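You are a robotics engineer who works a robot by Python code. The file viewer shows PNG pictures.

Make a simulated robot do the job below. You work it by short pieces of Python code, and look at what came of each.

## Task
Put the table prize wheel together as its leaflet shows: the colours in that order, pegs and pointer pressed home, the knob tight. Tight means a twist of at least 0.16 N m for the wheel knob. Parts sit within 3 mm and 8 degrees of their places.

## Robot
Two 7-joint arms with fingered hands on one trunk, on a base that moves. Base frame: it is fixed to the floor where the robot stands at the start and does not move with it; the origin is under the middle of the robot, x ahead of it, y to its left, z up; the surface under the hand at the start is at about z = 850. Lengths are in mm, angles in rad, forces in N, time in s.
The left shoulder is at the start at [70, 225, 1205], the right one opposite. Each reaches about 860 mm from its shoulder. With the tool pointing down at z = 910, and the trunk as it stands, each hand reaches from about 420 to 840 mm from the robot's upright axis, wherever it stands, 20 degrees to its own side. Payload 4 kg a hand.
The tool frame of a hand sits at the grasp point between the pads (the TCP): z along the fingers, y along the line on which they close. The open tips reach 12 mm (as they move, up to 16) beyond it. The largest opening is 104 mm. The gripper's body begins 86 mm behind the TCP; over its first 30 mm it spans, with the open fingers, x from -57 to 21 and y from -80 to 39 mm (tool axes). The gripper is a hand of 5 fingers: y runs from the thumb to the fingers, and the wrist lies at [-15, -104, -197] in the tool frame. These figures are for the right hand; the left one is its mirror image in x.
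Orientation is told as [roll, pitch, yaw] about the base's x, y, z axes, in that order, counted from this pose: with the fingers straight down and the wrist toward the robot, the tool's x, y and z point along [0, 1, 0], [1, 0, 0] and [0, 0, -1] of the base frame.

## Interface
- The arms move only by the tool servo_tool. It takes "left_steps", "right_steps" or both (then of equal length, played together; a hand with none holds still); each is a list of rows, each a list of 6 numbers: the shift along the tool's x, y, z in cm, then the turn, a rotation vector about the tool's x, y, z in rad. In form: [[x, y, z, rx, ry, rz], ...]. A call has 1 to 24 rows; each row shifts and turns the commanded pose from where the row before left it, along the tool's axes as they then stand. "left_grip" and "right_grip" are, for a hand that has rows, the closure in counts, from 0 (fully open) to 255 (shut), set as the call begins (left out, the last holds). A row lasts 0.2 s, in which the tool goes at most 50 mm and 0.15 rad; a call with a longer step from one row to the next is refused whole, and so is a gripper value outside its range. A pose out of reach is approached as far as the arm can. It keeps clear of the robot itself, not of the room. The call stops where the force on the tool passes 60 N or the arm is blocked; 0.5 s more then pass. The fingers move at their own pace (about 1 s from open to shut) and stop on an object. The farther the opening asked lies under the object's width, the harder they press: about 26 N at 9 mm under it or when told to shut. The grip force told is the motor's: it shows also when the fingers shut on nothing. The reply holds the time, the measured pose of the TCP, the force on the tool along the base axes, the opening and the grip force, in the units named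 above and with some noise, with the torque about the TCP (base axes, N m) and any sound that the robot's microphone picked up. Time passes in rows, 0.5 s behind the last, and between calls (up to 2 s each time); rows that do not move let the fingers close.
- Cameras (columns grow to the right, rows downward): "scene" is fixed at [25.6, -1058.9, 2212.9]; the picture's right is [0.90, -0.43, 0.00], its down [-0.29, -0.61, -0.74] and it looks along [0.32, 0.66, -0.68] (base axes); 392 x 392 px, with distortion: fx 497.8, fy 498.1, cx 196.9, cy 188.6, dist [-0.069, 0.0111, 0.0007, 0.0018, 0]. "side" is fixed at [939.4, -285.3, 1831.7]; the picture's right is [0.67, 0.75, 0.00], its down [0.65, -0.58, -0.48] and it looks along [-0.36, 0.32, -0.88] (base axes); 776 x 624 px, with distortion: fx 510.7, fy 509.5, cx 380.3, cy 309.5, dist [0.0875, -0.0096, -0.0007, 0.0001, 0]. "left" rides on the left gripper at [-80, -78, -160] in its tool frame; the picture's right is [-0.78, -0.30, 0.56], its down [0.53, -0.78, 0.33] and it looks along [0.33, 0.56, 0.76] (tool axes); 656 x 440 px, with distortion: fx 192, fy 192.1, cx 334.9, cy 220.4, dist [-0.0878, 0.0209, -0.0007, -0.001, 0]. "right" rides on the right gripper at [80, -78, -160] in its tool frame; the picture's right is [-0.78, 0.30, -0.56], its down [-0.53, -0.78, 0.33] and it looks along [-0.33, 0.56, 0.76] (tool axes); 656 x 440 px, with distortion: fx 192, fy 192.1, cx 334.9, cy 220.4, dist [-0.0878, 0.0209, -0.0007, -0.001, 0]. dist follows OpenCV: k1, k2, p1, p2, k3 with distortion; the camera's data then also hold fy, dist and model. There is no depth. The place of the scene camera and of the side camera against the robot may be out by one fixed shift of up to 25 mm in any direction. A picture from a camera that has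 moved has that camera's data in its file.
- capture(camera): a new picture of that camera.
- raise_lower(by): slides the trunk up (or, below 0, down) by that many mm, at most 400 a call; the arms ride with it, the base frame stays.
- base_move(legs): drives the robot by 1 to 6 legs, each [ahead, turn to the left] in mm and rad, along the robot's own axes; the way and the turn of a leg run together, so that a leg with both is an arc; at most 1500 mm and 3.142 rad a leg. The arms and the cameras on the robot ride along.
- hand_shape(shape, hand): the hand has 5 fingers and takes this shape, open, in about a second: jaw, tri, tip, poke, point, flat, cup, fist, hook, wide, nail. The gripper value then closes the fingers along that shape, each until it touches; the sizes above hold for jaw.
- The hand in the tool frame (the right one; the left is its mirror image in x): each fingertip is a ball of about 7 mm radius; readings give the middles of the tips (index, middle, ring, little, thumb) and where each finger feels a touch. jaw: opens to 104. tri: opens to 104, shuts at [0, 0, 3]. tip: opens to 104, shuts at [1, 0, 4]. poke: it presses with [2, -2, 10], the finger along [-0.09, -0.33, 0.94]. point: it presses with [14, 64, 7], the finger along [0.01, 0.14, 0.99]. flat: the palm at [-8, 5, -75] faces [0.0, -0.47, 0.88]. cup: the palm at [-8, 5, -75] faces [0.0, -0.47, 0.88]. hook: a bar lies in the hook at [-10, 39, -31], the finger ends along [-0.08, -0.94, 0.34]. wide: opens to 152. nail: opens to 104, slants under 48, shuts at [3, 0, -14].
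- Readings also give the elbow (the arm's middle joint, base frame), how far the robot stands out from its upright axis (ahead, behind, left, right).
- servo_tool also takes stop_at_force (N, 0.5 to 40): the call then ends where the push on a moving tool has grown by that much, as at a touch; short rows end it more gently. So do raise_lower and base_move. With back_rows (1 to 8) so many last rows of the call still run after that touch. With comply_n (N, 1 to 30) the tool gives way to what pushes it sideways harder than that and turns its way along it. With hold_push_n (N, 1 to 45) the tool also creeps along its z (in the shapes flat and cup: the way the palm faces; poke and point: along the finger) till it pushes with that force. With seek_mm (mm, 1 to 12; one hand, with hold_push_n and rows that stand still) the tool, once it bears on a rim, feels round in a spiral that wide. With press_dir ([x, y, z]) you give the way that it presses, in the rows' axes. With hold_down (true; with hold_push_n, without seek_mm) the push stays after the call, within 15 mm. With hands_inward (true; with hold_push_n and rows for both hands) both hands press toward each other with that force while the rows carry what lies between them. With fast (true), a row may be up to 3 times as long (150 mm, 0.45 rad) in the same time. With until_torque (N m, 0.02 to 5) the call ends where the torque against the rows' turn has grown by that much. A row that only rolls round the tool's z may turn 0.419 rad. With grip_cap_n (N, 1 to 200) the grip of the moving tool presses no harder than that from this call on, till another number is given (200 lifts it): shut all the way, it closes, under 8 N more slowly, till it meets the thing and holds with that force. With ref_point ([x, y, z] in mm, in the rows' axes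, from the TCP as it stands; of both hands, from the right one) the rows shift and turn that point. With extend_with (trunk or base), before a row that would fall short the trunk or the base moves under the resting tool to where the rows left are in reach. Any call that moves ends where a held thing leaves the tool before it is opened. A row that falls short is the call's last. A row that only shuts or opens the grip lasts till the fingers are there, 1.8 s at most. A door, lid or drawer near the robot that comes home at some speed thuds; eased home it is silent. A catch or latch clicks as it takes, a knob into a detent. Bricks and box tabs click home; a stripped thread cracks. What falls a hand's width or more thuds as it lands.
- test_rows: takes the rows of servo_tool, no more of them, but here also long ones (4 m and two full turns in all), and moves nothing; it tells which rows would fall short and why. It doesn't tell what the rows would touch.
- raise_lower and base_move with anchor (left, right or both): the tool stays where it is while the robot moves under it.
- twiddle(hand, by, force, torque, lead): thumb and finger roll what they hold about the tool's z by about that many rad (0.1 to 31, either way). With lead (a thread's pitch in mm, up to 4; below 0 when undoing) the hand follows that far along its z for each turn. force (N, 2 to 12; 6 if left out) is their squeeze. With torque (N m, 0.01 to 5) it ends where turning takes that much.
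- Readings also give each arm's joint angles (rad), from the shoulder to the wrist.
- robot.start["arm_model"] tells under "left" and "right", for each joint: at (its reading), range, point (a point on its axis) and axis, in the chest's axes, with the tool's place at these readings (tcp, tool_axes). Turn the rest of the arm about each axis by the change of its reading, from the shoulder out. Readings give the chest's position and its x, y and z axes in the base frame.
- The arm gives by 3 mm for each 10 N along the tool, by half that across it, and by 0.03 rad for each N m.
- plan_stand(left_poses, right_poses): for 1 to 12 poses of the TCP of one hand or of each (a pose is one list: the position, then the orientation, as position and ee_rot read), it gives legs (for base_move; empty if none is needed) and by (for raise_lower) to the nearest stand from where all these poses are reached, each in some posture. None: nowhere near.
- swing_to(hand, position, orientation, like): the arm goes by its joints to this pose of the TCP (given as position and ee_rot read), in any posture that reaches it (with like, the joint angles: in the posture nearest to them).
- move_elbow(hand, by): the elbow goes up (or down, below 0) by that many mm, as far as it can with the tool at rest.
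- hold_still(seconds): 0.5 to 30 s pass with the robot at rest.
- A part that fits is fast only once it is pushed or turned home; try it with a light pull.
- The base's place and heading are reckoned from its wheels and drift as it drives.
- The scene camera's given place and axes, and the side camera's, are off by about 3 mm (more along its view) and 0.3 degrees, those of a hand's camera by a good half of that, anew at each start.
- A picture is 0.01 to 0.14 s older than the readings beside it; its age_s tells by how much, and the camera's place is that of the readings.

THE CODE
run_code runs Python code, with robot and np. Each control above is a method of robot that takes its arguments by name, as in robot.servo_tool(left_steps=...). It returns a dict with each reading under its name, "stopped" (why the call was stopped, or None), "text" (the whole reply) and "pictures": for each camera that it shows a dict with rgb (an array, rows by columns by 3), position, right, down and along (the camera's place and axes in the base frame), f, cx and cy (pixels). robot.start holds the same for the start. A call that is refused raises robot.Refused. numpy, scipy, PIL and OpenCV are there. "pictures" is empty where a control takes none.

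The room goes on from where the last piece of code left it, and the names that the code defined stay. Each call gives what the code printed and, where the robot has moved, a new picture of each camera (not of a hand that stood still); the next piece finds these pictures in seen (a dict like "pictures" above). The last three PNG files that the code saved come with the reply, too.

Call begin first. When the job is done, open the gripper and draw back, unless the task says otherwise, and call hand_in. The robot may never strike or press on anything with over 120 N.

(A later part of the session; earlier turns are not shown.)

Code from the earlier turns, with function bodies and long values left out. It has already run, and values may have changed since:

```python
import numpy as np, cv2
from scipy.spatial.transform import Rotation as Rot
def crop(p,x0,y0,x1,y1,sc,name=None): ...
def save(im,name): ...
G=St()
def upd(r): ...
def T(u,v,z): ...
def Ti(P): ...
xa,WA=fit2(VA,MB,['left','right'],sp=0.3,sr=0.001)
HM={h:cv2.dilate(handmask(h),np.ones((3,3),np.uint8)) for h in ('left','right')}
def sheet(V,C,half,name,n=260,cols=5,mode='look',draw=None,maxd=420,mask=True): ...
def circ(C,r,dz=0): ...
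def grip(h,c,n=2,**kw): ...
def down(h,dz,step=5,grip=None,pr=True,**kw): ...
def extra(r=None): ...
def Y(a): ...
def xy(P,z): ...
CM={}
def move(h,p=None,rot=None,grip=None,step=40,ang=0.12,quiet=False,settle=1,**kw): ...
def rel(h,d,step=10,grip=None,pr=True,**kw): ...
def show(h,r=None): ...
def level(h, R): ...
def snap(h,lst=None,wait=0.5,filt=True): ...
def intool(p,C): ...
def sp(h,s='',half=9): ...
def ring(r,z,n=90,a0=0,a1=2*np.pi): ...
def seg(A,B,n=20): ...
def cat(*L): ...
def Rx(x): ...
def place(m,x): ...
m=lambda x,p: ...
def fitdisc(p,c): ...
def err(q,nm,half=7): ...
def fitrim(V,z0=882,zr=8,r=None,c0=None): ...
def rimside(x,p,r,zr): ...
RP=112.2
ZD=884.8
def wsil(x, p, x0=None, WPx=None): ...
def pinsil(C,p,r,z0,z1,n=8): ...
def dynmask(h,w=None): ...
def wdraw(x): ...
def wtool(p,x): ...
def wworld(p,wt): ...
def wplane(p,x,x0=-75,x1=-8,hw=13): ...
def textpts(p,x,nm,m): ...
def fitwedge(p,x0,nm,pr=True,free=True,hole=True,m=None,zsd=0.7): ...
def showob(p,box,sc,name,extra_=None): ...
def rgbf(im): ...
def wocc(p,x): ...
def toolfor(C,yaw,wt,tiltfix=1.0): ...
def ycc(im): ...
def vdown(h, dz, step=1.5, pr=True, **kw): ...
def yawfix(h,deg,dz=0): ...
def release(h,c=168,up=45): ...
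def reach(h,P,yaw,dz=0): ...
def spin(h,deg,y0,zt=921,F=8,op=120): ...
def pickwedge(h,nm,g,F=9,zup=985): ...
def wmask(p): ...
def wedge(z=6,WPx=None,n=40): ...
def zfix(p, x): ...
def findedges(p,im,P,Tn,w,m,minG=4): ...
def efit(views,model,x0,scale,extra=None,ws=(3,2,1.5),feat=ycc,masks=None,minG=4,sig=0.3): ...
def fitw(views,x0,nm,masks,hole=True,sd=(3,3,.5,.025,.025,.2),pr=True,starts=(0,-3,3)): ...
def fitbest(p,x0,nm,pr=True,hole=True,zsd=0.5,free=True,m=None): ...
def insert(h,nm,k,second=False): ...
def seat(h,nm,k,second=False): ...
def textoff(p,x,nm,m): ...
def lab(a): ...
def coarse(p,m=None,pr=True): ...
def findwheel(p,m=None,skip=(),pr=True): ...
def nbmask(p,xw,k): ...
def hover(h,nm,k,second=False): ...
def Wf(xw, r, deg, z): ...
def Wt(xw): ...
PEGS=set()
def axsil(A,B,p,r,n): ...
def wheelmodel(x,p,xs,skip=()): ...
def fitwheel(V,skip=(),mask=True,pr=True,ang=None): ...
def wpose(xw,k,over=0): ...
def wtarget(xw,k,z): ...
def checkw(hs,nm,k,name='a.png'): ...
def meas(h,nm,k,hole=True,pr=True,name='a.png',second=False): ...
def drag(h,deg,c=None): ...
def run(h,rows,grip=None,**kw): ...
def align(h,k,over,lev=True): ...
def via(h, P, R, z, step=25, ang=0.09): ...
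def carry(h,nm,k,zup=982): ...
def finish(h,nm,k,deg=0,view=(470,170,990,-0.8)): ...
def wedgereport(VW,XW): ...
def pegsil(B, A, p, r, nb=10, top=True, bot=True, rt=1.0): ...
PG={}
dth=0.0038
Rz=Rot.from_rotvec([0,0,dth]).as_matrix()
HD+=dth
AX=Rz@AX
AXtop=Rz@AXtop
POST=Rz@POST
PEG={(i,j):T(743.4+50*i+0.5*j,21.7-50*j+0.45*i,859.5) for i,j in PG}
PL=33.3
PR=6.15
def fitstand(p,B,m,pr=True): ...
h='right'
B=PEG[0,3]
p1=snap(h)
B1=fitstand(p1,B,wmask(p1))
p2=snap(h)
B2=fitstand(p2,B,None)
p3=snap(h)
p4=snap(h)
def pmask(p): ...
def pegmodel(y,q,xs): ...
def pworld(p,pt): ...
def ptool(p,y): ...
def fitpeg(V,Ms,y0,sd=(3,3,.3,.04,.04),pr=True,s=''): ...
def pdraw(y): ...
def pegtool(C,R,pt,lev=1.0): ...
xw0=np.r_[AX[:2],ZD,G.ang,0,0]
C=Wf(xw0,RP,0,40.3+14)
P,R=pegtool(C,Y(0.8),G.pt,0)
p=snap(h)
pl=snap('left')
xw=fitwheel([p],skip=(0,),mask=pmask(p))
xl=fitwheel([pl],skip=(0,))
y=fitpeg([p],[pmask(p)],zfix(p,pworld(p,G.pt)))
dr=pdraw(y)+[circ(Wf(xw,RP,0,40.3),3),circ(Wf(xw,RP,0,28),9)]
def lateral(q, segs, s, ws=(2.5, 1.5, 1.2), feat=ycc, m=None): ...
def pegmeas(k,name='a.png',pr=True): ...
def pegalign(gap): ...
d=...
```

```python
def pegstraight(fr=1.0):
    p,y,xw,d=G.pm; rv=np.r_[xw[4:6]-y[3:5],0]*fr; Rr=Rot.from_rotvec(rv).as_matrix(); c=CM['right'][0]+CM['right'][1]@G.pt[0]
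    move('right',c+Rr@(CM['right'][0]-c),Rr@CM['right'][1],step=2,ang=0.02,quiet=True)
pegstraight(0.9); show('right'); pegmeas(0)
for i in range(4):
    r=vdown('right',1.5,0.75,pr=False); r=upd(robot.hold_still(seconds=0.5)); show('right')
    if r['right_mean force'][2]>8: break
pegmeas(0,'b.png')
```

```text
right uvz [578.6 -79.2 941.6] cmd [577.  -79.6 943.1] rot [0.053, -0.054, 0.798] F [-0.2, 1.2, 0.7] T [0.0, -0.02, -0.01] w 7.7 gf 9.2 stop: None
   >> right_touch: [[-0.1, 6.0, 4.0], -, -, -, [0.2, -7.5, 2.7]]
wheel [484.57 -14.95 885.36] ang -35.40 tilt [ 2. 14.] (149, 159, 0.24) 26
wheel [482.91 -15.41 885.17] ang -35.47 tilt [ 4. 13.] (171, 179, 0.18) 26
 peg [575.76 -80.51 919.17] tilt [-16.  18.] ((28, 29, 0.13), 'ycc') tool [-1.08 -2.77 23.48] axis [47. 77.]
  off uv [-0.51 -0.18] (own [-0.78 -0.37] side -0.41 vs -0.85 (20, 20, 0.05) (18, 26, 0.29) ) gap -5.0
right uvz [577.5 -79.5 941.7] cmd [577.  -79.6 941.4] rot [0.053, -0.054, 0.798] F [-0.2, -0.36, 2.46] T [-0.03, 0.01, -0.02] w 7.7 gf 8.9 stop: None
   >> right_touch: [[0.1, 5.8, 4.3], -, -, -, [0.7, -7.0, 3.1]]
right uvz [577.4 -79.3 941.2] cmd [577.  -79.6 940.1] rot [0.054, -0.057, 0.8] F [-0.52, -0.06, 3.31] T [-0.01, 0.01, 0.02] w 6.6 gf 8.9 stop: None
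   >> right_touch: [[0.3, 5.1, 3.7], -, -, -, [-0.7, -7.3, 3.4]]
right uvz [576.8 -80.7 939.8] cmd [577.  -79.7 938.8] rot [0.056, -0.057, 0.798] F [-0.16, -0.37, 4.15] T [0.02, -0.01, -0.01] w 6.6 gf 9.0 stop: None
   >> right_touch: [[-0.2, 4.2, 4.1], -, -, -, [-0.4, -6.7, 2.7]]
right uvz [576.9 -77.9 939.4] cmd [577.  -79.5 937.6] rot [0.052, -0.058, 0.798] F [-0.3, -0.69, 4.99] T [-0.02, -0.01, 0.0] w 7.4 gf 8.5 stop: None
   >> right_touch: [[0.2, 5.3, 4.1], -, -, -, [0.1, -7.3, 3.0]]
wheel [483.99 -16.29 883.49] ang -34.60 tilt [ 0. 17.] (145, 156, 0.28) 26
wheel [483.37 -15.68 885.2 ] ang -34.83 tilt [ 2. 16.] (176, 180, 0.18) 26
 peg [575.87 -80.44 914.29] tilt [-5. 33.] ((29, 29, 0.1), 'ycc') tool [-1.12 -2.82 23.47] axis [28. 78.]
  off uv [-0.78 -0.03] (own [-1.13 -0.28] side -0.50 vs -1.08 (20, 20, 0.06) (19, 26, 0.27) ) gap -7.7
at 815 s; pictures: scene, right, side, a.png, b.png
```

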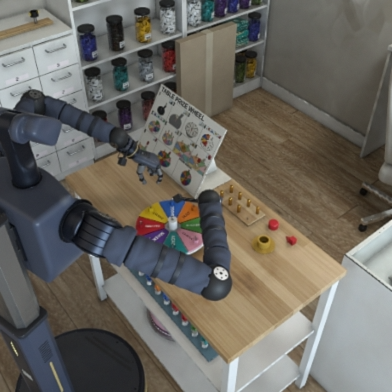

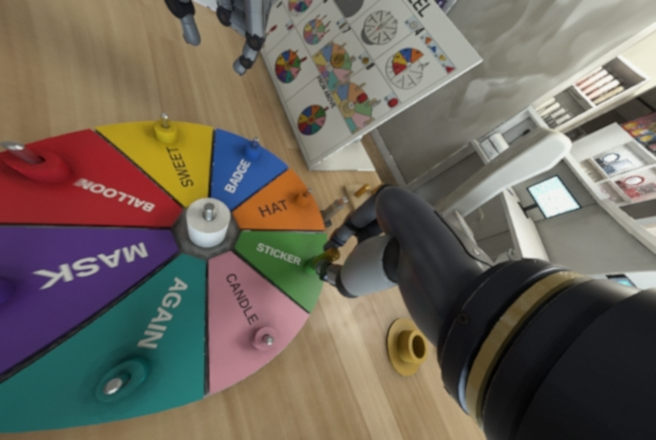

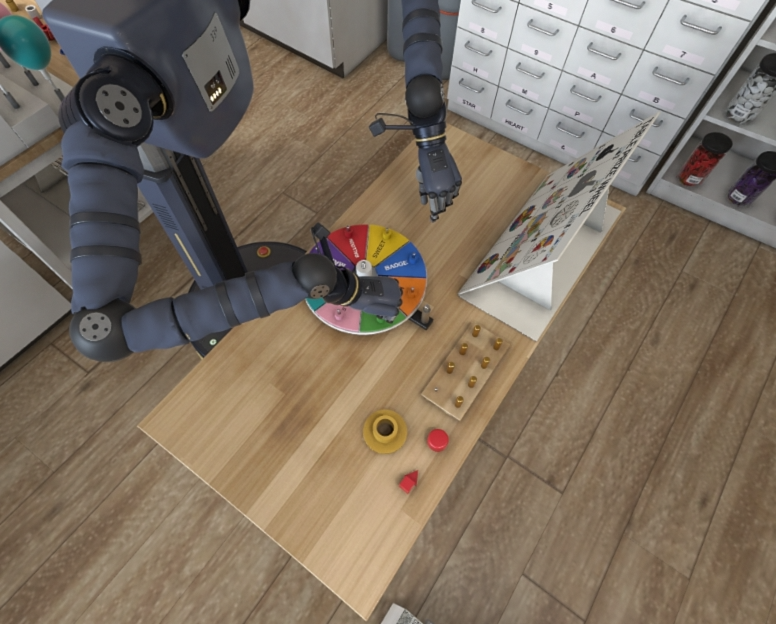

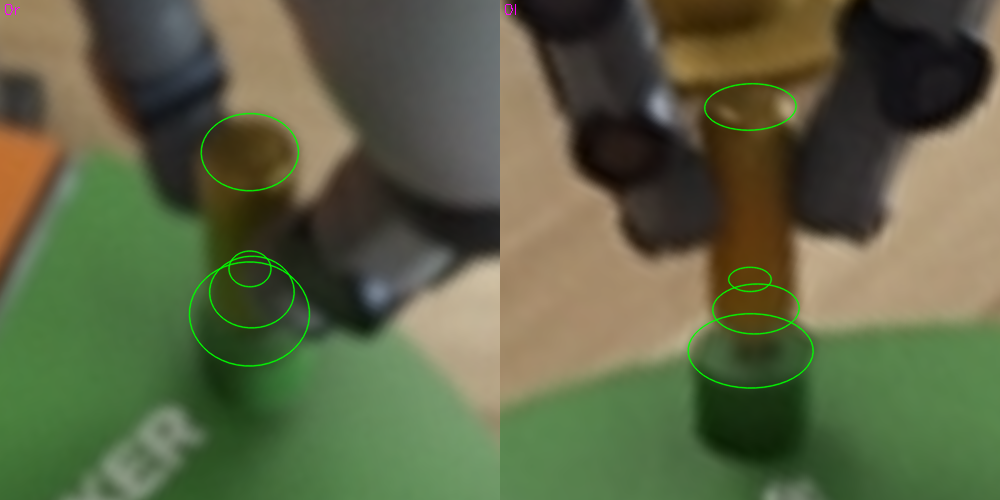

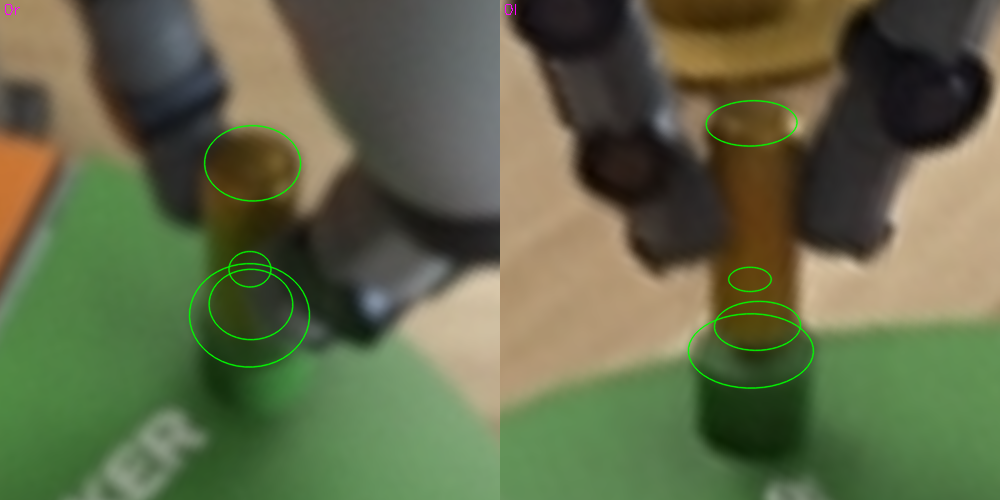

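```python
grip('right',255,2,grip_cap_n=18); show('right')
for i in range(9):
    r=vdown('right',1.5,0.75,pr=False); extra(); r=upd(robot.hold_still(seconds=0.5)); show('right')
    if r['right_mean force'][2]>17: break
pegmeas(0,'b.png')
```

```text
right uvz [576.9 -77.8 939. ] cmd [577.  -79.5 937.9] rot [0.056, -0.056, 0.799] F [0.36, -0.25, 4.93] T [0.03, -0.01, 0.01] w 7.0 gf 17.9 stop: None
   >> right_touch: [[0.3, 6.6, 4.7], -, -, -, [-0.1, -7.0, 3.3]]
   >> right_touch: [[0.1, 6.1, 4.3], -, -, -, [0.5, -6.8, 2.3]]
right uvz [576.7 -78.1 938.2] cmd [577.  -79.4 936.6] rot [0.053, -0.057, 0.798] F [0.12, -0.37, 6.6] T [0.03, -0.05, 0.01] w 6.9 gf 18.3 stop: None
   >> right_touch: [[0.0, 6.0, 4.1], -, -, -, [-0.7, -6.7, 3.6]]
   >> right_touch: [[-0.5, 5.3, 3.8], -, -, -, [0.1, -7.5, 3.7]]
right uvz [576.4 -78.3 938. ] cmd [576.9 -79.3 937.8] rot [0.053, -0.059, 0.8] F [0.18, -0.23, 7.91] T [0.0, 0.0, -0.01] w 6.9 gf 17.6 stop: None
   >> right_touch: [[-0.8, 6.1, 4.3], -, -, -, [-0.4, -6.6, 3.7]]
   >> right_touch: [[-0.1, 6.0, 3.9], -, -, -, [-0.5, -7.0, 2.8]]
right uvz [576.3 -78.1 937.5] cmd [576.9 -79.2 937. ] rot [0.053, -0.059, 0.798] F [-0.03, -0.01, 8.74] T [-0.02, 0.03, 0.02] w 6.9 gf 17.7 stop: None
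   >> right_touch: [[-0.6, 6.3, 4.1], -, -, -, [0.0, -6.4, 2.7]]
   >> right_touch: [[-0.1, 5.0, 3.4], -, -, -, [-0.4, -6.9, 3.2]] | heard: snap
right uvz [576.1 -77.6 934.3] cmd [576.8 -79.1 935.2] rot [0.053, -0.059, 0.798] F [0.06, -0.11, 6.72] T [0.03, -0.03, -0.01] w 6.7 gf 18.0 stop: None
   >> right_touch: [[-0.3, 5.4, 3.9], -, -, -, [0.0, -6.8, 2.9]]
   >> right_touch: [[-0.2, 5.5, 3.8], -, -, -, [-0.2, -7.5, 2.8]]
right uvz [577.1 -77.3 932.8] cmd [576.8 -79.  933.5] rot [0.051, -0.06, 0.799] F [-0.04, -0.31, 7.01] T [-0.03, -0.03, 0.01] w 6.7 gf 18.0 stop: None
   >> right_touch: [[0.1, 6.4, 3.8], -, -, -, [0.4, -7.8, 3.2]]
   >> right_touch: [[-0.1, 5.3, 4.1], -, -, -, [0.0, -6.9, 3.4]]
right uvz [577.2 -77.2 932.6] cmd [576.8 -78.9 932.1] rot [0.051, -0.062, 0.799] F [0.06, -0.51, 9.22] T [0.02, 0.02, 0.02] w 7.1 gf 17.8 stop: None
   >> right_touch: [[0.3, 6.0, 4.0], -, -, -, [0.3, -7.4, 3.2]]
   >> right_touch: [[-0.3, 5.4, 4.0], -, -, -, [-0.3, -6.7, 3.1]]
right uvz [575.8 -76.8 932.4] cmd [576.8 -78.8 930.9] rot [0.051, -0.061, 0.799] F [0.49, 0.07, 10.43] T [0.02, -0.04, -0.04] w 7.1 gf 17.9 stop: None
   >> right_touch: [[0.3, 6.7, 4.7], -, -, -, [0.4, -7.5, 3.3]]
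   >> right_touch: [[0.1, 6.7, 4.6], -, -, -, [-0.6, -7.1, 2.9]]
right uvz [576.1 -76.3 932.3] cmd [576.7 -78.6 932.1] rot [0.05, -0.065, 0.801] F [-0.13, -1.01, 11.71] T [0.04, 0.0, 0.01] w 7.1 gf 17.6 stop: None
   >> right_touch: [[-0.1, 5.6, 3.9], -, -, -, [-0.3, -6.6, 3.3]]
   >> right_touch: [[-0.1, 6.4, 3.8], -, -, -, [-0.5, -6.8, 3.1]]
right uvz [577.6 -76.8 933.1] cmd [576.7 -78.5 931.3] rot [0.05, -0.065, 0.8] F [0.72, -0.39, 14.65] T [0.02, 0.0, 0.05] w 8.2 gf 17.7 stop: None
   >> right_touch: [[0.1, 6.1, 3.3], -, -, -, [-0.3, -6.6, 1.3]]
wheel [483.07 -16.23 884.26] ang -34.01 tilt [ 2. 20.] (133, 143, 0.29) 26
wheel [484.   -15.44 884.45] ang -34.08 tilt [ 4. 19.] (175, 181, 0.19) 26
 peg [577.34 -78.86 908.12] tilt [20. 24.] ((29, 29, 0.25), 'rgbf') tool [-1.93 -1.35 23.53] axis [19. 61.]
  off uv [0.25 0.14] (own [0.53 0.34] side 0.18 vs 0.63 (16, 20, 0.2) (24, 26, 0.29) ) gap -14.3
at 826 s; pictures: scene, right, side, b.png
```

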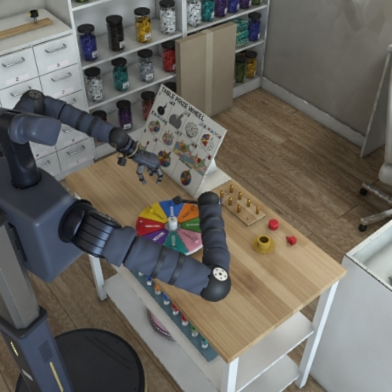

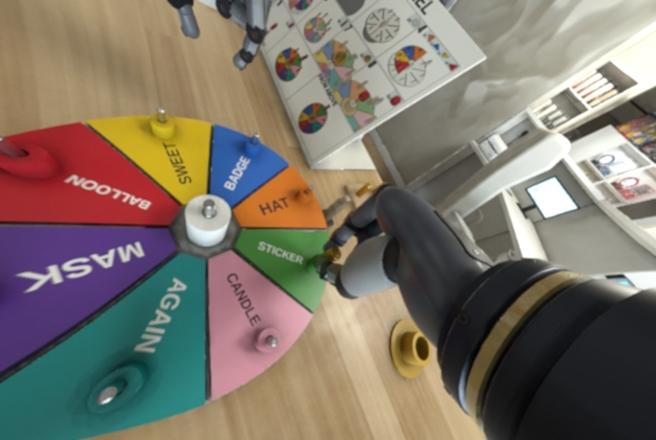

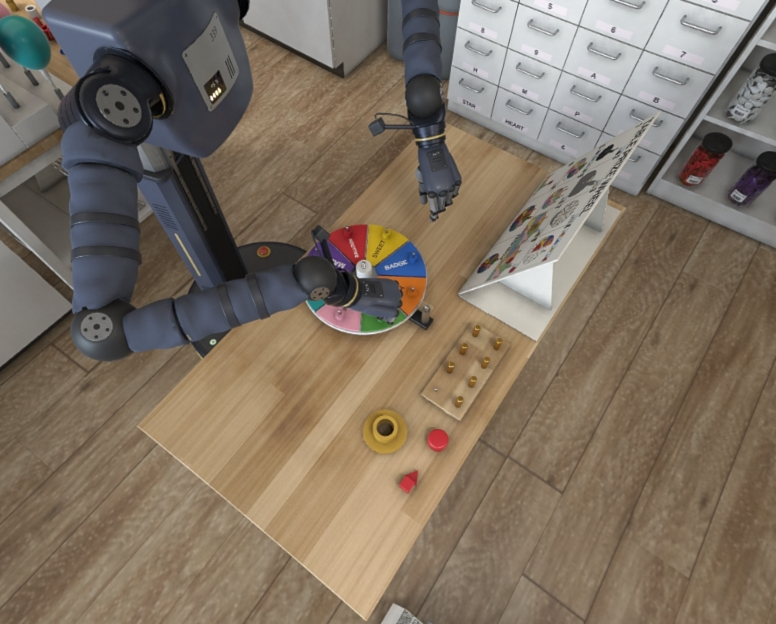

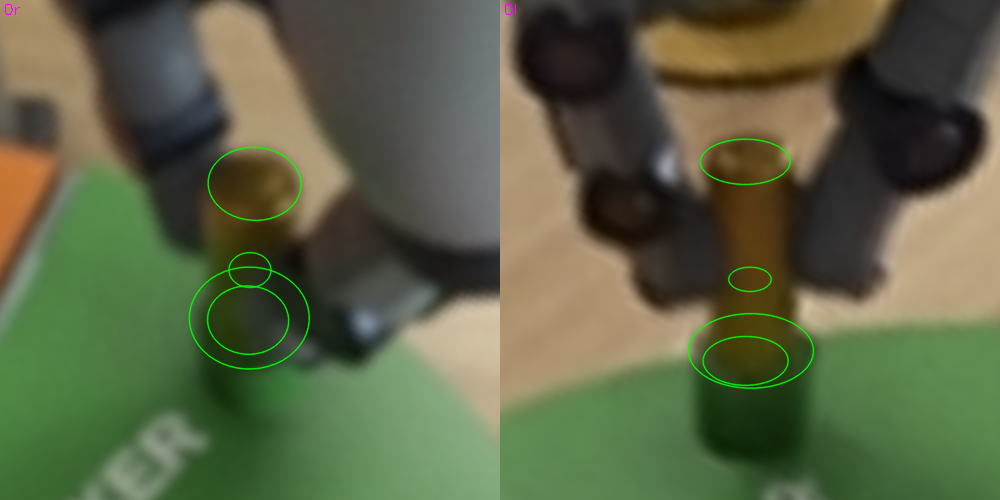

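```python
def unload(h):
    for i in range(8):
        f=G.r.get(h+'_mean force',G.r[h+'_wrist_force'])[2]
        if f<1.0: break
        vdown(h,-max(0.8,min(4,f*0.4)),1,pr=False); upd(robot.hold_still(seconds=0.5))
    CM[h][0][2]=G.r[h+'_position'][2]; show(h)
def pegcheck(k,name='b.png'):
    ims=[]; V=[]
    for h in ('right','left'):
        q=snap(h); xw=fitwheel([q],skip=(k,)); 
        if V: q['position']=q['position']+x1[:3]-xw[:3]
        else: x1=xw
        V.append(q)
    G.ang=(x1[3]+xw[3])/2; x1=np.r_[x1[:3],(x1[3:]+xw[3:])/2]; y0=np.r_[Wf(x1,RP,45*k,28),x1[4:]]
    def mod(y,q,xs):
        P,Tn=pegmodel(y,q,xs); return P[:38],Tn[:38]
    y=efit(V,mod,y0,[1,1,1,.01,.01],lambda y:(y-y0)/np.array([1,1,3,.02,.02]),(3,2,1.5),ycc,[HM[q['hand']] for q in V])
    print('peg',k,'vs home',Ti(y[:3]-y0[:3]),'tilt',((y[3:]-y0[3:])*1000).round(0),G.fit)
    save(np.hstack([sheet([q],y0[:3]+[0,0,10],35,None,n=500,mask=False,maxd=600,draw=pdraw(y0)) for q in V]),name)
unload('right'); grip('right',255,2,grip_cap_n=9)
drag('right',-45,G.pm[2]); grip('right',178,4); vdown('right',-45,8,pr=False); PEGS.add(0)
move('right',T(560,-200,990),Y(0.6),quiet=True); findwheel(snap('left')); pegcheck(0)
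```

```text
right uvz [578.3 -77.6 935.3] cmd [577.  -78.2 935.3] rot [0.055, -0.055, 0.8] F [-0.32, -0.16, 0.83] T [0.01, 0.02, 0.03] w 6.8 gf 17.7 stop: None
   >> right_touch: [[-0.6, 4.4, 4.4], -, -, -, [0.1, -7.2, 3.4]]
right uvz [ 506.1 -126.1  934.4] cmd [ 506.5 -125.1  934.8] rot [0.05, -0.05, 0.017] F [0.31, 0.54, 0.24] T [0.0, -0.02, 0.01] w 0.0 gf 8.5 stop: None
coarse -50.5
wheel [483.19 -15.33 885.5 ] ang -50.79 tilt [-0.  6.] (192, 199, 0.2) 30
wheel [483.86 -15.49 885.6 ] ang -50.62 tilt [4. 5.] (136, 153, 0.23) 26
wheel [483.22 -15.24 885.46] ang -50.80 tilt [-0.  6.] (176, 183, 0.21) 26
peg 0 vs home [-0.16  0.01  0.48] tilt [4. 4.] (74, 76, 0.13)
at 843 s; pictures: scene, right, side, b.png
```

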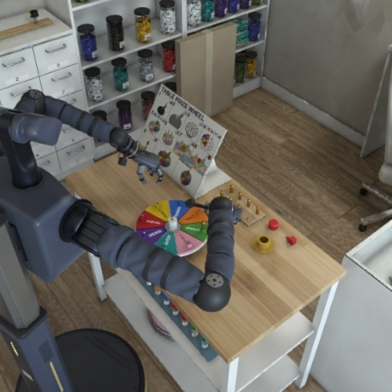

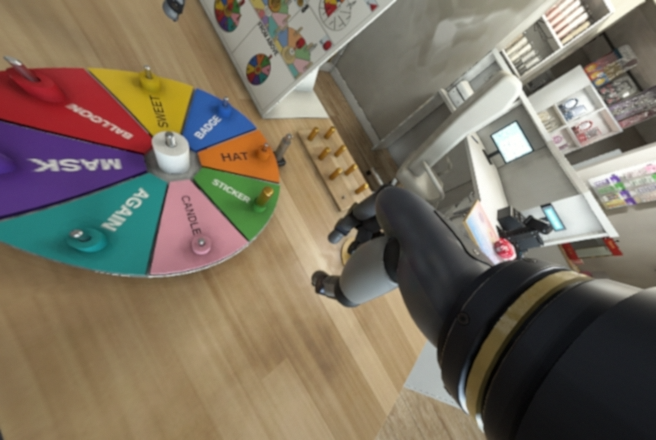

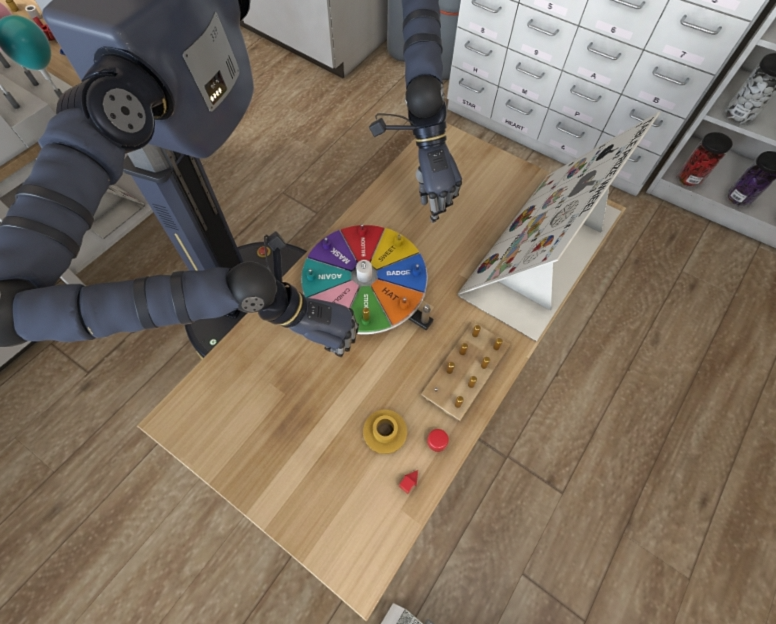

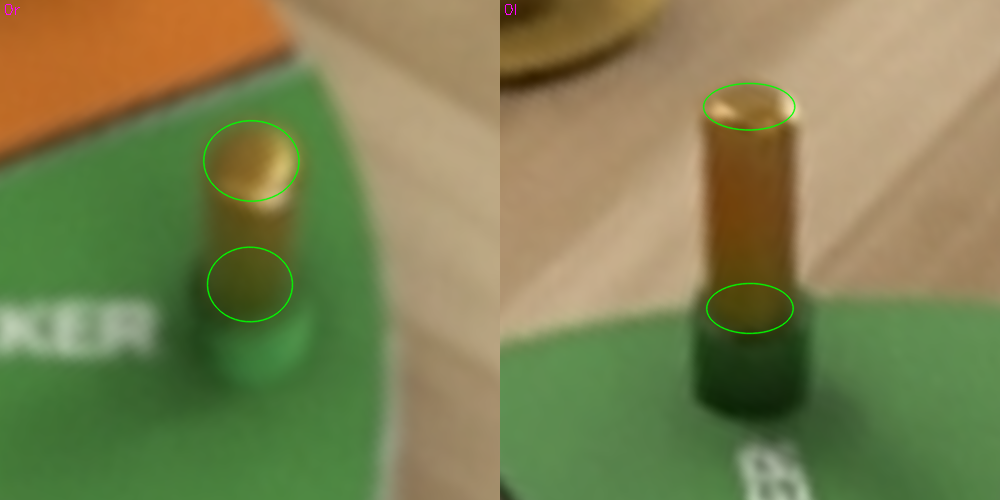

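```python
def pickpeg(ij,yaw=0.3):
    h='right'; B=PEG[ij]; R=Y(yaw)
    move(h,xy(CM[h][0],max(CM[h][0][2],985)),None,step=20,quiet=True,settle=0)
    move(h,xy(B,985),R,grip=183,quiet=True); move(h,xy(B,925),R,step=20,quiet=True); level(h,R)
    move(h,xy(B,910),R,step=8,quiet=True); p1=snap(h); B1=fitstand(p1,B,wmask(p1)); assert np.linalg.norm(B1-B)<2.5 and G.fit[0]>18
    level(h,R); CM[h][0]=p1['tp'].copy(); move(h,xy(B1,883),R,step=5,quiet=True); p2=snap(h); B2=fitstand(p2,B1,None); t=intool(p2,B2); print('in tool',t)
    if abs(t[0])>0.45:
        CM[h][0]=p2['tp'].copy(); rel(h,p2['tR']@[t[0],t[1]*0.5,0],pr=False); p2=snap(h); B2=fitstand(p2,B1,None); t=intool(p2,B2); print('in tool',t)
    G.pt=ptool(p2,np.r_[B2,0,0]); G.hz=G.pt[0][2]
    grip(h,255,5,grip_cap_n=6); grip(h,255,1,grip_cap_n=9); assert G.r['right_grip_width']>4
    down(h,-20,2.5,stop_at_force=6,pr=False); p4=snap(h); y=fitpeg([p4],[pmask(p4)],pworld(p4,G.pt)); G.pt=ptool(p4,y); show(h); assert G.r['right_grip_width']>4
def carrypeg(k,yaw):
    h='right'; xw0=np.r_[AX[:2],ZD,G.ang,0,0]; C=Wf(xw0,RP,45*k,40.3+12); P,R=pegtool(C,Y(yaw),G.pt,0)
    move(h,xy(CM[h][0],988),None,step=20,quiet=True,settle=0); move(h,xy(P,988),R,step=25,ang=0.1,quiet=True); move(h,P,R,step=8,quiet=True)
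def setpeg(k):
    h='right'; pegmeas(k,pr=False); pegalign(4); d=pegmeas(k,pr=False)
    for i in range(2):
        if np.linalg.norm(d[:2])>0.8: pegalign(3.5); d=pegmeas(k,pr=False)
    assert np.linalg.norm(d[:2])<1.3
    print('  tilt',G.pm[1][3:]*1000)
    vdown(h,d[2]+6.5,1,stop_at_force=4); d=pegmeas(k,'a.png'); p,y,xw,_=G.pm
    assert d[2]<-1.8 and np.linalg.norm(y[3:]-xw[4:])<0.14 and np.linalg.norm(d[:2])<1.8,'not in'
    if np.linalg.norm(y[3:]-xw[4:])>0.04: pegstraight(0.8)
    grip(h,255,1,grip_cap_n=15); heard=False; log=[]
    for i in range(16):
        r=vdown(h,2.0,0.7,pr=False); heard|='snap' in r['text']; r=upd(robot.hold_still(seconds=0.5)); heard|='snap' in r['text']
        f=r['right_mean force'][2]; log.append((r['right_position'][2],round(f,1),r['right_grip_width'],'S' if heard else ''))
        if f>18 or (heard and f>11.5) or r['right_grip_width']<3: break
    print('  push',log); unload(h); grip(h,178,4); vdown(h,-45,8,pr=False); PEGS.add(k); return heard
pickpeg((1,3)); carrypeg(1,0.8); setpeg(1)
move('right',T(600,-170,990),Y(0.6),quiet=True); pegcheck(1)
```

```text
peg at [ 0.9  -0.71] (27, 27, 0.13)
peg at [-0.78  0.21] (37, 38, 0.15)
in tool [ 0.49 -0.93 23.26]
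peg at [-0.54  1.11] (37, 38, 0.13)
in tool [ 0.69  0.08 23.34]
 peg [ 794.37 -127.74  879.31] tilt [-13. -17.] ((30, 31, 0.11), 'ycc') tool [ 0.7  -0.7  23.35] axis [16. -4.]
right uvz [ 794.2 -128.2  901.7] cmd [ 795.1 -128.1  902.7] rot [-0.004, -0.004, 0.3] F [0.22, 0.53, -0.59] T [0.06, 0.02, 0.0] w 7.4 gf 8.9 stop: None
   >> right_touch: [[2.5, 6.4, 3.7], -, -, -, [0.9, -7.0, 3.1]]
  off uv [-0.58 -0.23] (own [-0.13  0.24] side -0.79 vs 0.09 (20, 20, 0.05) (26, 26, 0.17) ) gap 11.8
  off uv [ 0.18 -0.23] (own [ 0.29 -0.12] side -0.09 vs 0.11 (20, 20, 0.05) (26, 26, 0.19) ) gap 4.1
  tilt [-16.3    9.25]
right uvz [597.8 -26.9 941.9] cmd [597.6 -26.4 941.6] rot [0.006, 0.009, 0.797] F [-0.5, -0.8, 3.6] T [-0.02, -0.03, 0.02] w 7.5 gf 9.1 stop: None
   >> right_touch: [[1.4, 5.8, 3.5], -, -, -, [1.2, -6.9, 2.3]]
wheel [483.58 -15.19 883.79] ang -50.57 tilt [-2. 11.] (109, 121, 0.31) 24
wheel [483.2  -15.34 885.38] ang -50.69 tilt [-1. 18.] (181, 190, 0.19) 26
 peg [596.27 -26.12 918.5 ] tilt [-14.  -6.] ((29, 31, 0.12), 'ycc') tool [ 0.96 -0.4  23.34] axis [19. -0.]
  off uv [ 0.25 -0.39] (own [ 0.58 -0.03] side -0.27 vs 0.38 (20, 20, 0.06) (20, 26, 0.19) ) gap -4.3
right uvz [597.2 -27.4 916.5] cmd [597.2 -27.4 916.5] rot [0.005, 0.017, 0.794] F [-0.3, 1.9, 0.5] T [0.03, -0.04, -0.03] w 0.0 gf 14.8 stop: stopped in row 1 (right hand): the held thing left the tool; the commanded pose is now the measured one
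   >> right_touch: [-, -, -, -, [-7.3, -19.0, -26.7]]
  push [(940.6, 3.1, 6.9, ''), (938.8, 4.2, 6.9, ''), (938.4, 5.8, 7.0, ''), (934.8, 3.9, 6.2, ''), (933.0, 5.9, 6.1, 'S'), (931.3, 6.4, 6.6, 'S'), (932.0, 7.7, 6.9, 'S'), (929.3, 8.4, 7.2, 'S'), (924.9, 4.8, 6.8, 'S'), (923.6, 6.3, 6.9, 'S'), (917.7, 6.2, 4.8, 'S'), (916.4, 0.1, 0.0, 'S')]
right uvz [597.2 -27.4 916.4] cmd [597.2 -27.4 916.4] rot [0.006, 0.016, 0.796] F [-0.4, 0.05, 0.09] T [-0.02, -0.03, 0.0] w 0.0 gf 15.1 stop: None
   >> right_touch: [-, -, -, -, [-6.8, -19.7, -27.2]]
wheel [484.11 -15.46 883.97] ang -50.97 tilt [-2.  5.] (94, 127, 0.2) 0
wheel [483.58 -15.44 884.82] ang -50.84 tilt [-6.  3.] (141, 191, 0.18) 0
peg 1 vs home [-0.23  0.01  0.81] tilt [ 2. -3.] (25, 76, 0.73)
at 890 s; pictures: scene, right, side, a.png, b.png
```

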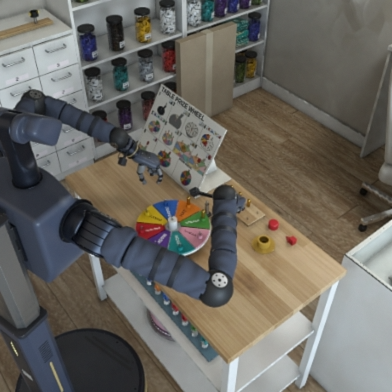

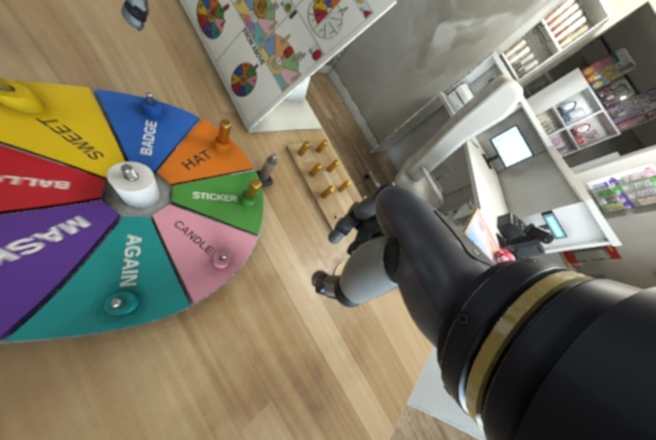

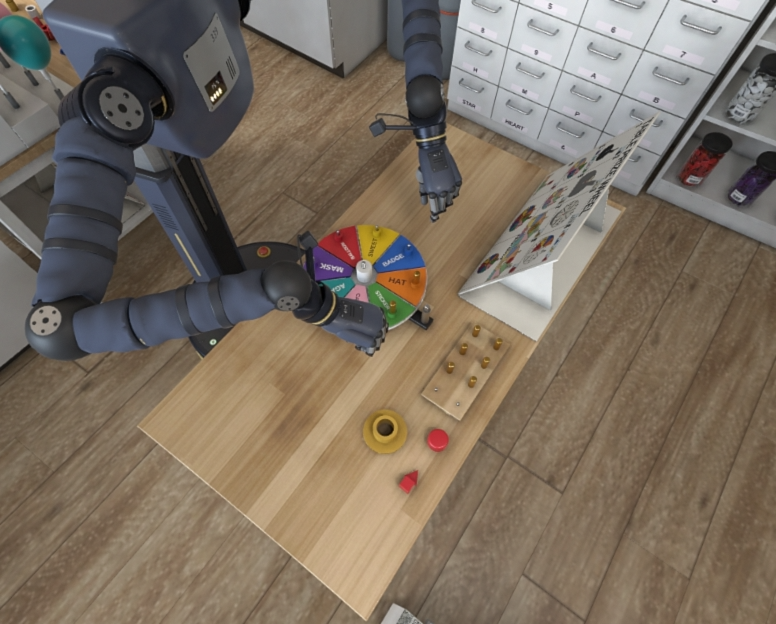

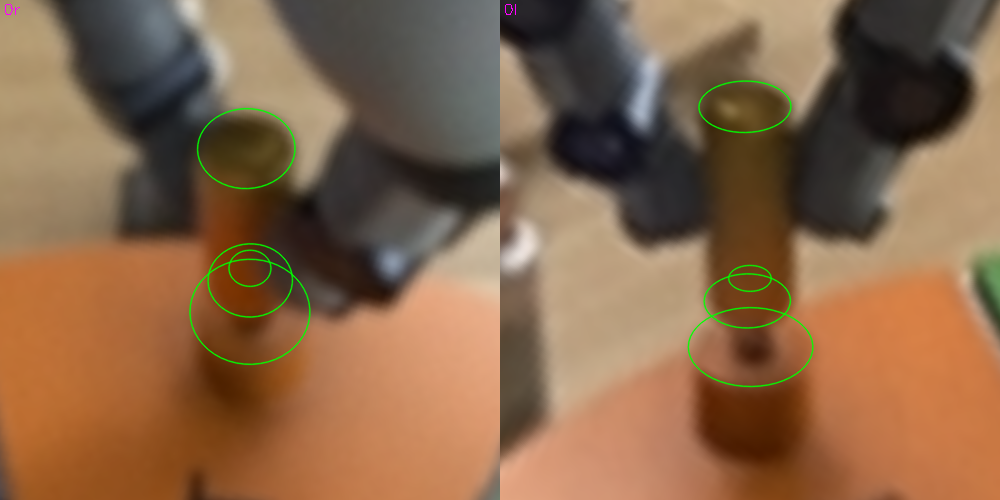

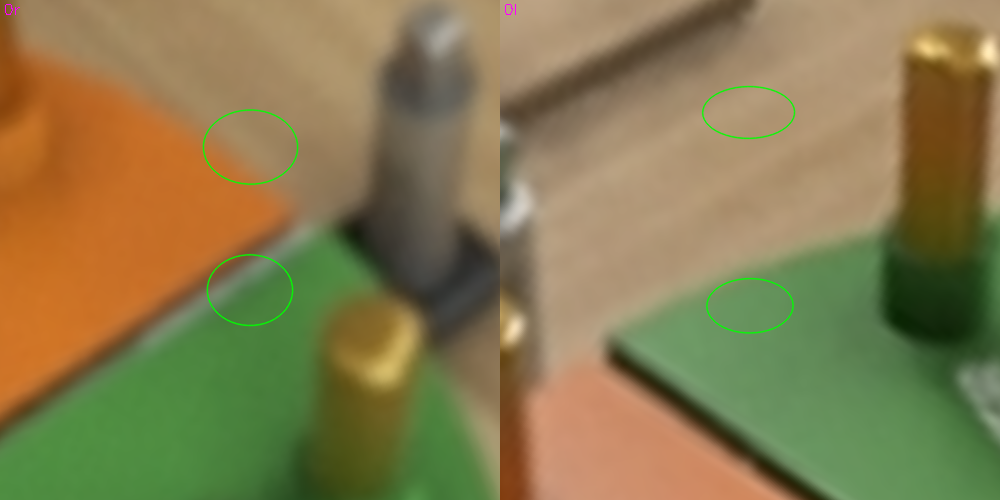

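```python
findwheel(snap('left')); pegcheck(0,'a.png'); pegcheck(1,'b.png')
def setpeg(k):
    h='right'; pegmeas(k,pr=False); pegalign(4); d=pegmeas(k,pr=False)
    for i in range(2):
        if np.linalg.norm(d[:2])>0.8: pegalign(3.5); d=pegmeas(k,pr=False)
    assert np.linalg.norm(d[:2])<1.3
    print('  tilt',G.pm[1][3:]*1000)
    vdown(h,d[2]+6.5,1,stop_at_force=4); d=pegmeas(k,'a.png'); p,y,xw,_=G.pm
    assert d[2]<-1.8 and np.linalg.norm(y[3:]-xw[4:])<0.14 and np.linalg.norm(d[:2])<1.8,'not in'
    if np.linalg.norm(y[3:]-xw[4:])>0.04: pegstraight(0.8)
    return pushpeg(k)
def pushpeg(k):
    h='right'; grip(h,255,1,grip_cap_n=19); heard=0; log=[]
    for i in range(12):
        r=vdown(h,1.8,0.9,pr=False); s='snap' in r['text']; st=r['stopped']; r=upd(robot.hold_still(seconds=0.5)); s|='snap' in r['text']
        if heard or s: heard+=1
        f=r['right_mean force'][2]; log.append((r['right_position'][2],round(f,1),r['right_grip_width'],'S' if s else ''))
        if f>16 or heard>=3 or (heard and f>9.5) or r['right_grip_width']<4 or r['right_position'][2]<929.5 or st: break
    print('  push',log); 
    vdown(h,-min(2.5,f*0.3),1,pr=False); grip(h,178,4); CM[h][0][2]=G.r['right_position'][2]; vdown(h,-45,8,pr=False); PEGS.add(k); return heard
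```

```text
coarse -22.0
wheel [483.53 -15.61 884.93] ang -22.38 tilt [-3.  3.] (194, 206, 0.19) 29
wheel [484.75 -15.42 883.77] ang -22.48 tilt [-1.  5.] (118, 129, 0.24) 23
wheel [483.5  -15.66 884.84] ang -22.40 tilt [-4.  3.] (177, 190, 0.2) 25
peg 0 vs home [0.26 0.05 0.32] tilt [ 6. 11.] (75, 76, 0.12)
wheel [484.85 -15.47 883.83] ang -22.57 tilt [-2.  7.] (117, 129, 0.22) 23
wheel [483.55 -15.53 885.01] ang -22.38 tilt [-3.  2.] (180, 190, 0.19) 25
peg 1 vs home [-0.3   0.16 -0.22] tilt [-2. -6.] (75, 76, 0.13)
at 893 s; pictures: scene, side, a.png, b.png
```

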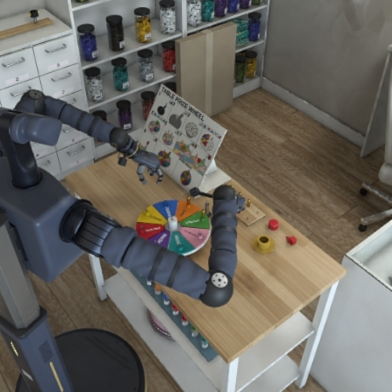

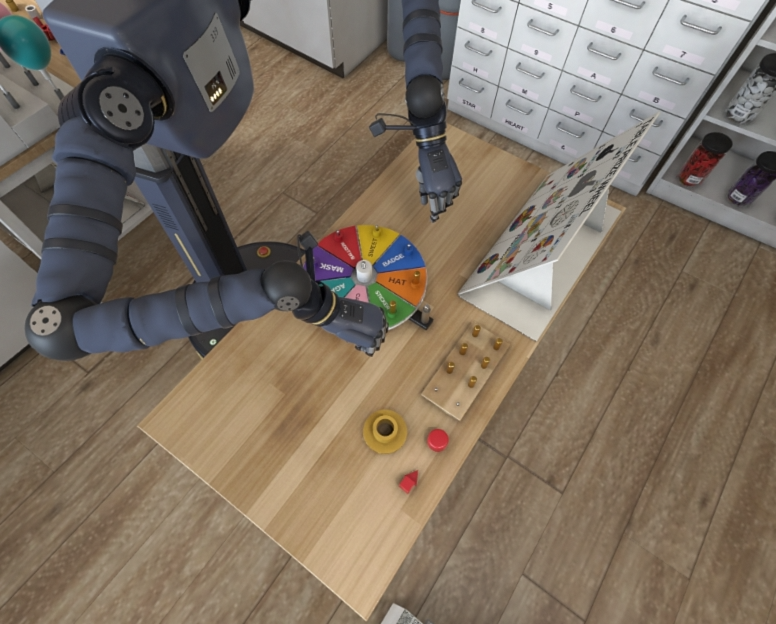

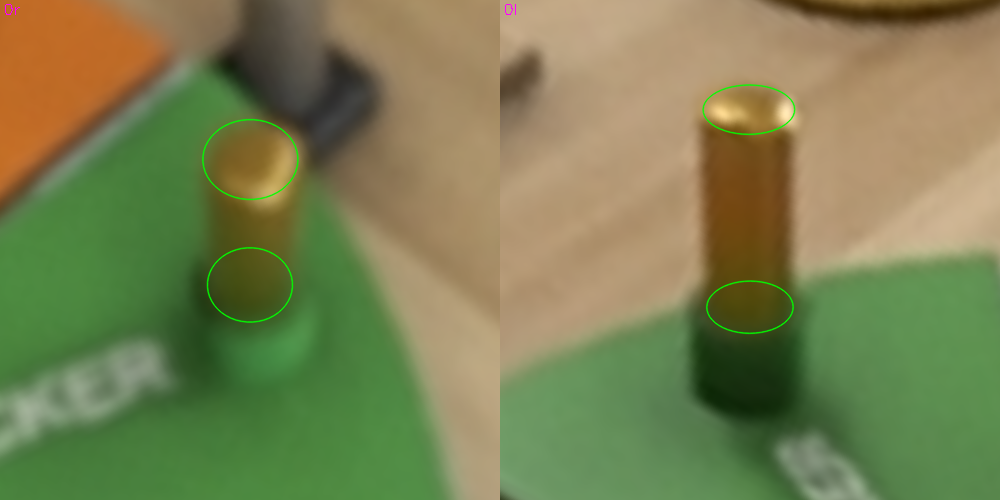

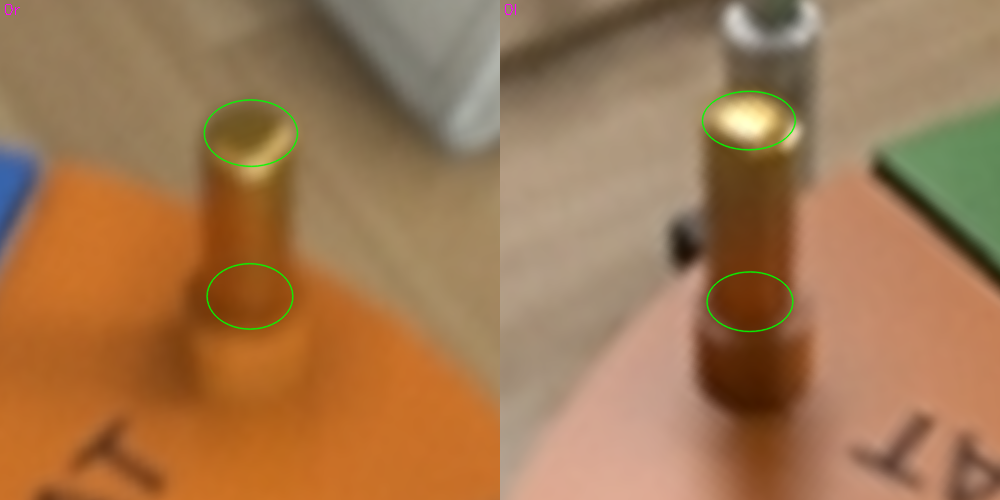

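```python
import inspect
print(G.ang, PEGS)
p=snap('left'); q=snap('right')
save(p['rgb'],'l.png') if False else None
s=robot.capture(camera='side')
from PIL import Image
Image.fromarray(s['pictures']['side']['rgb']).resize((1552,1248),Image.LANCZOS).save('side.png')
Image.fromarray(p['rgb']).resize((1312,880),Image.LANCZOS).save('l.png')
Image.fromarray(q['rgb']).resize((1312,880),Image.LANCZOS).save('r.png')
```

```text
-22.474966060024588 {0, 1}
at 894 s; pictures: scene, side, side.png, l.png, r.png
```

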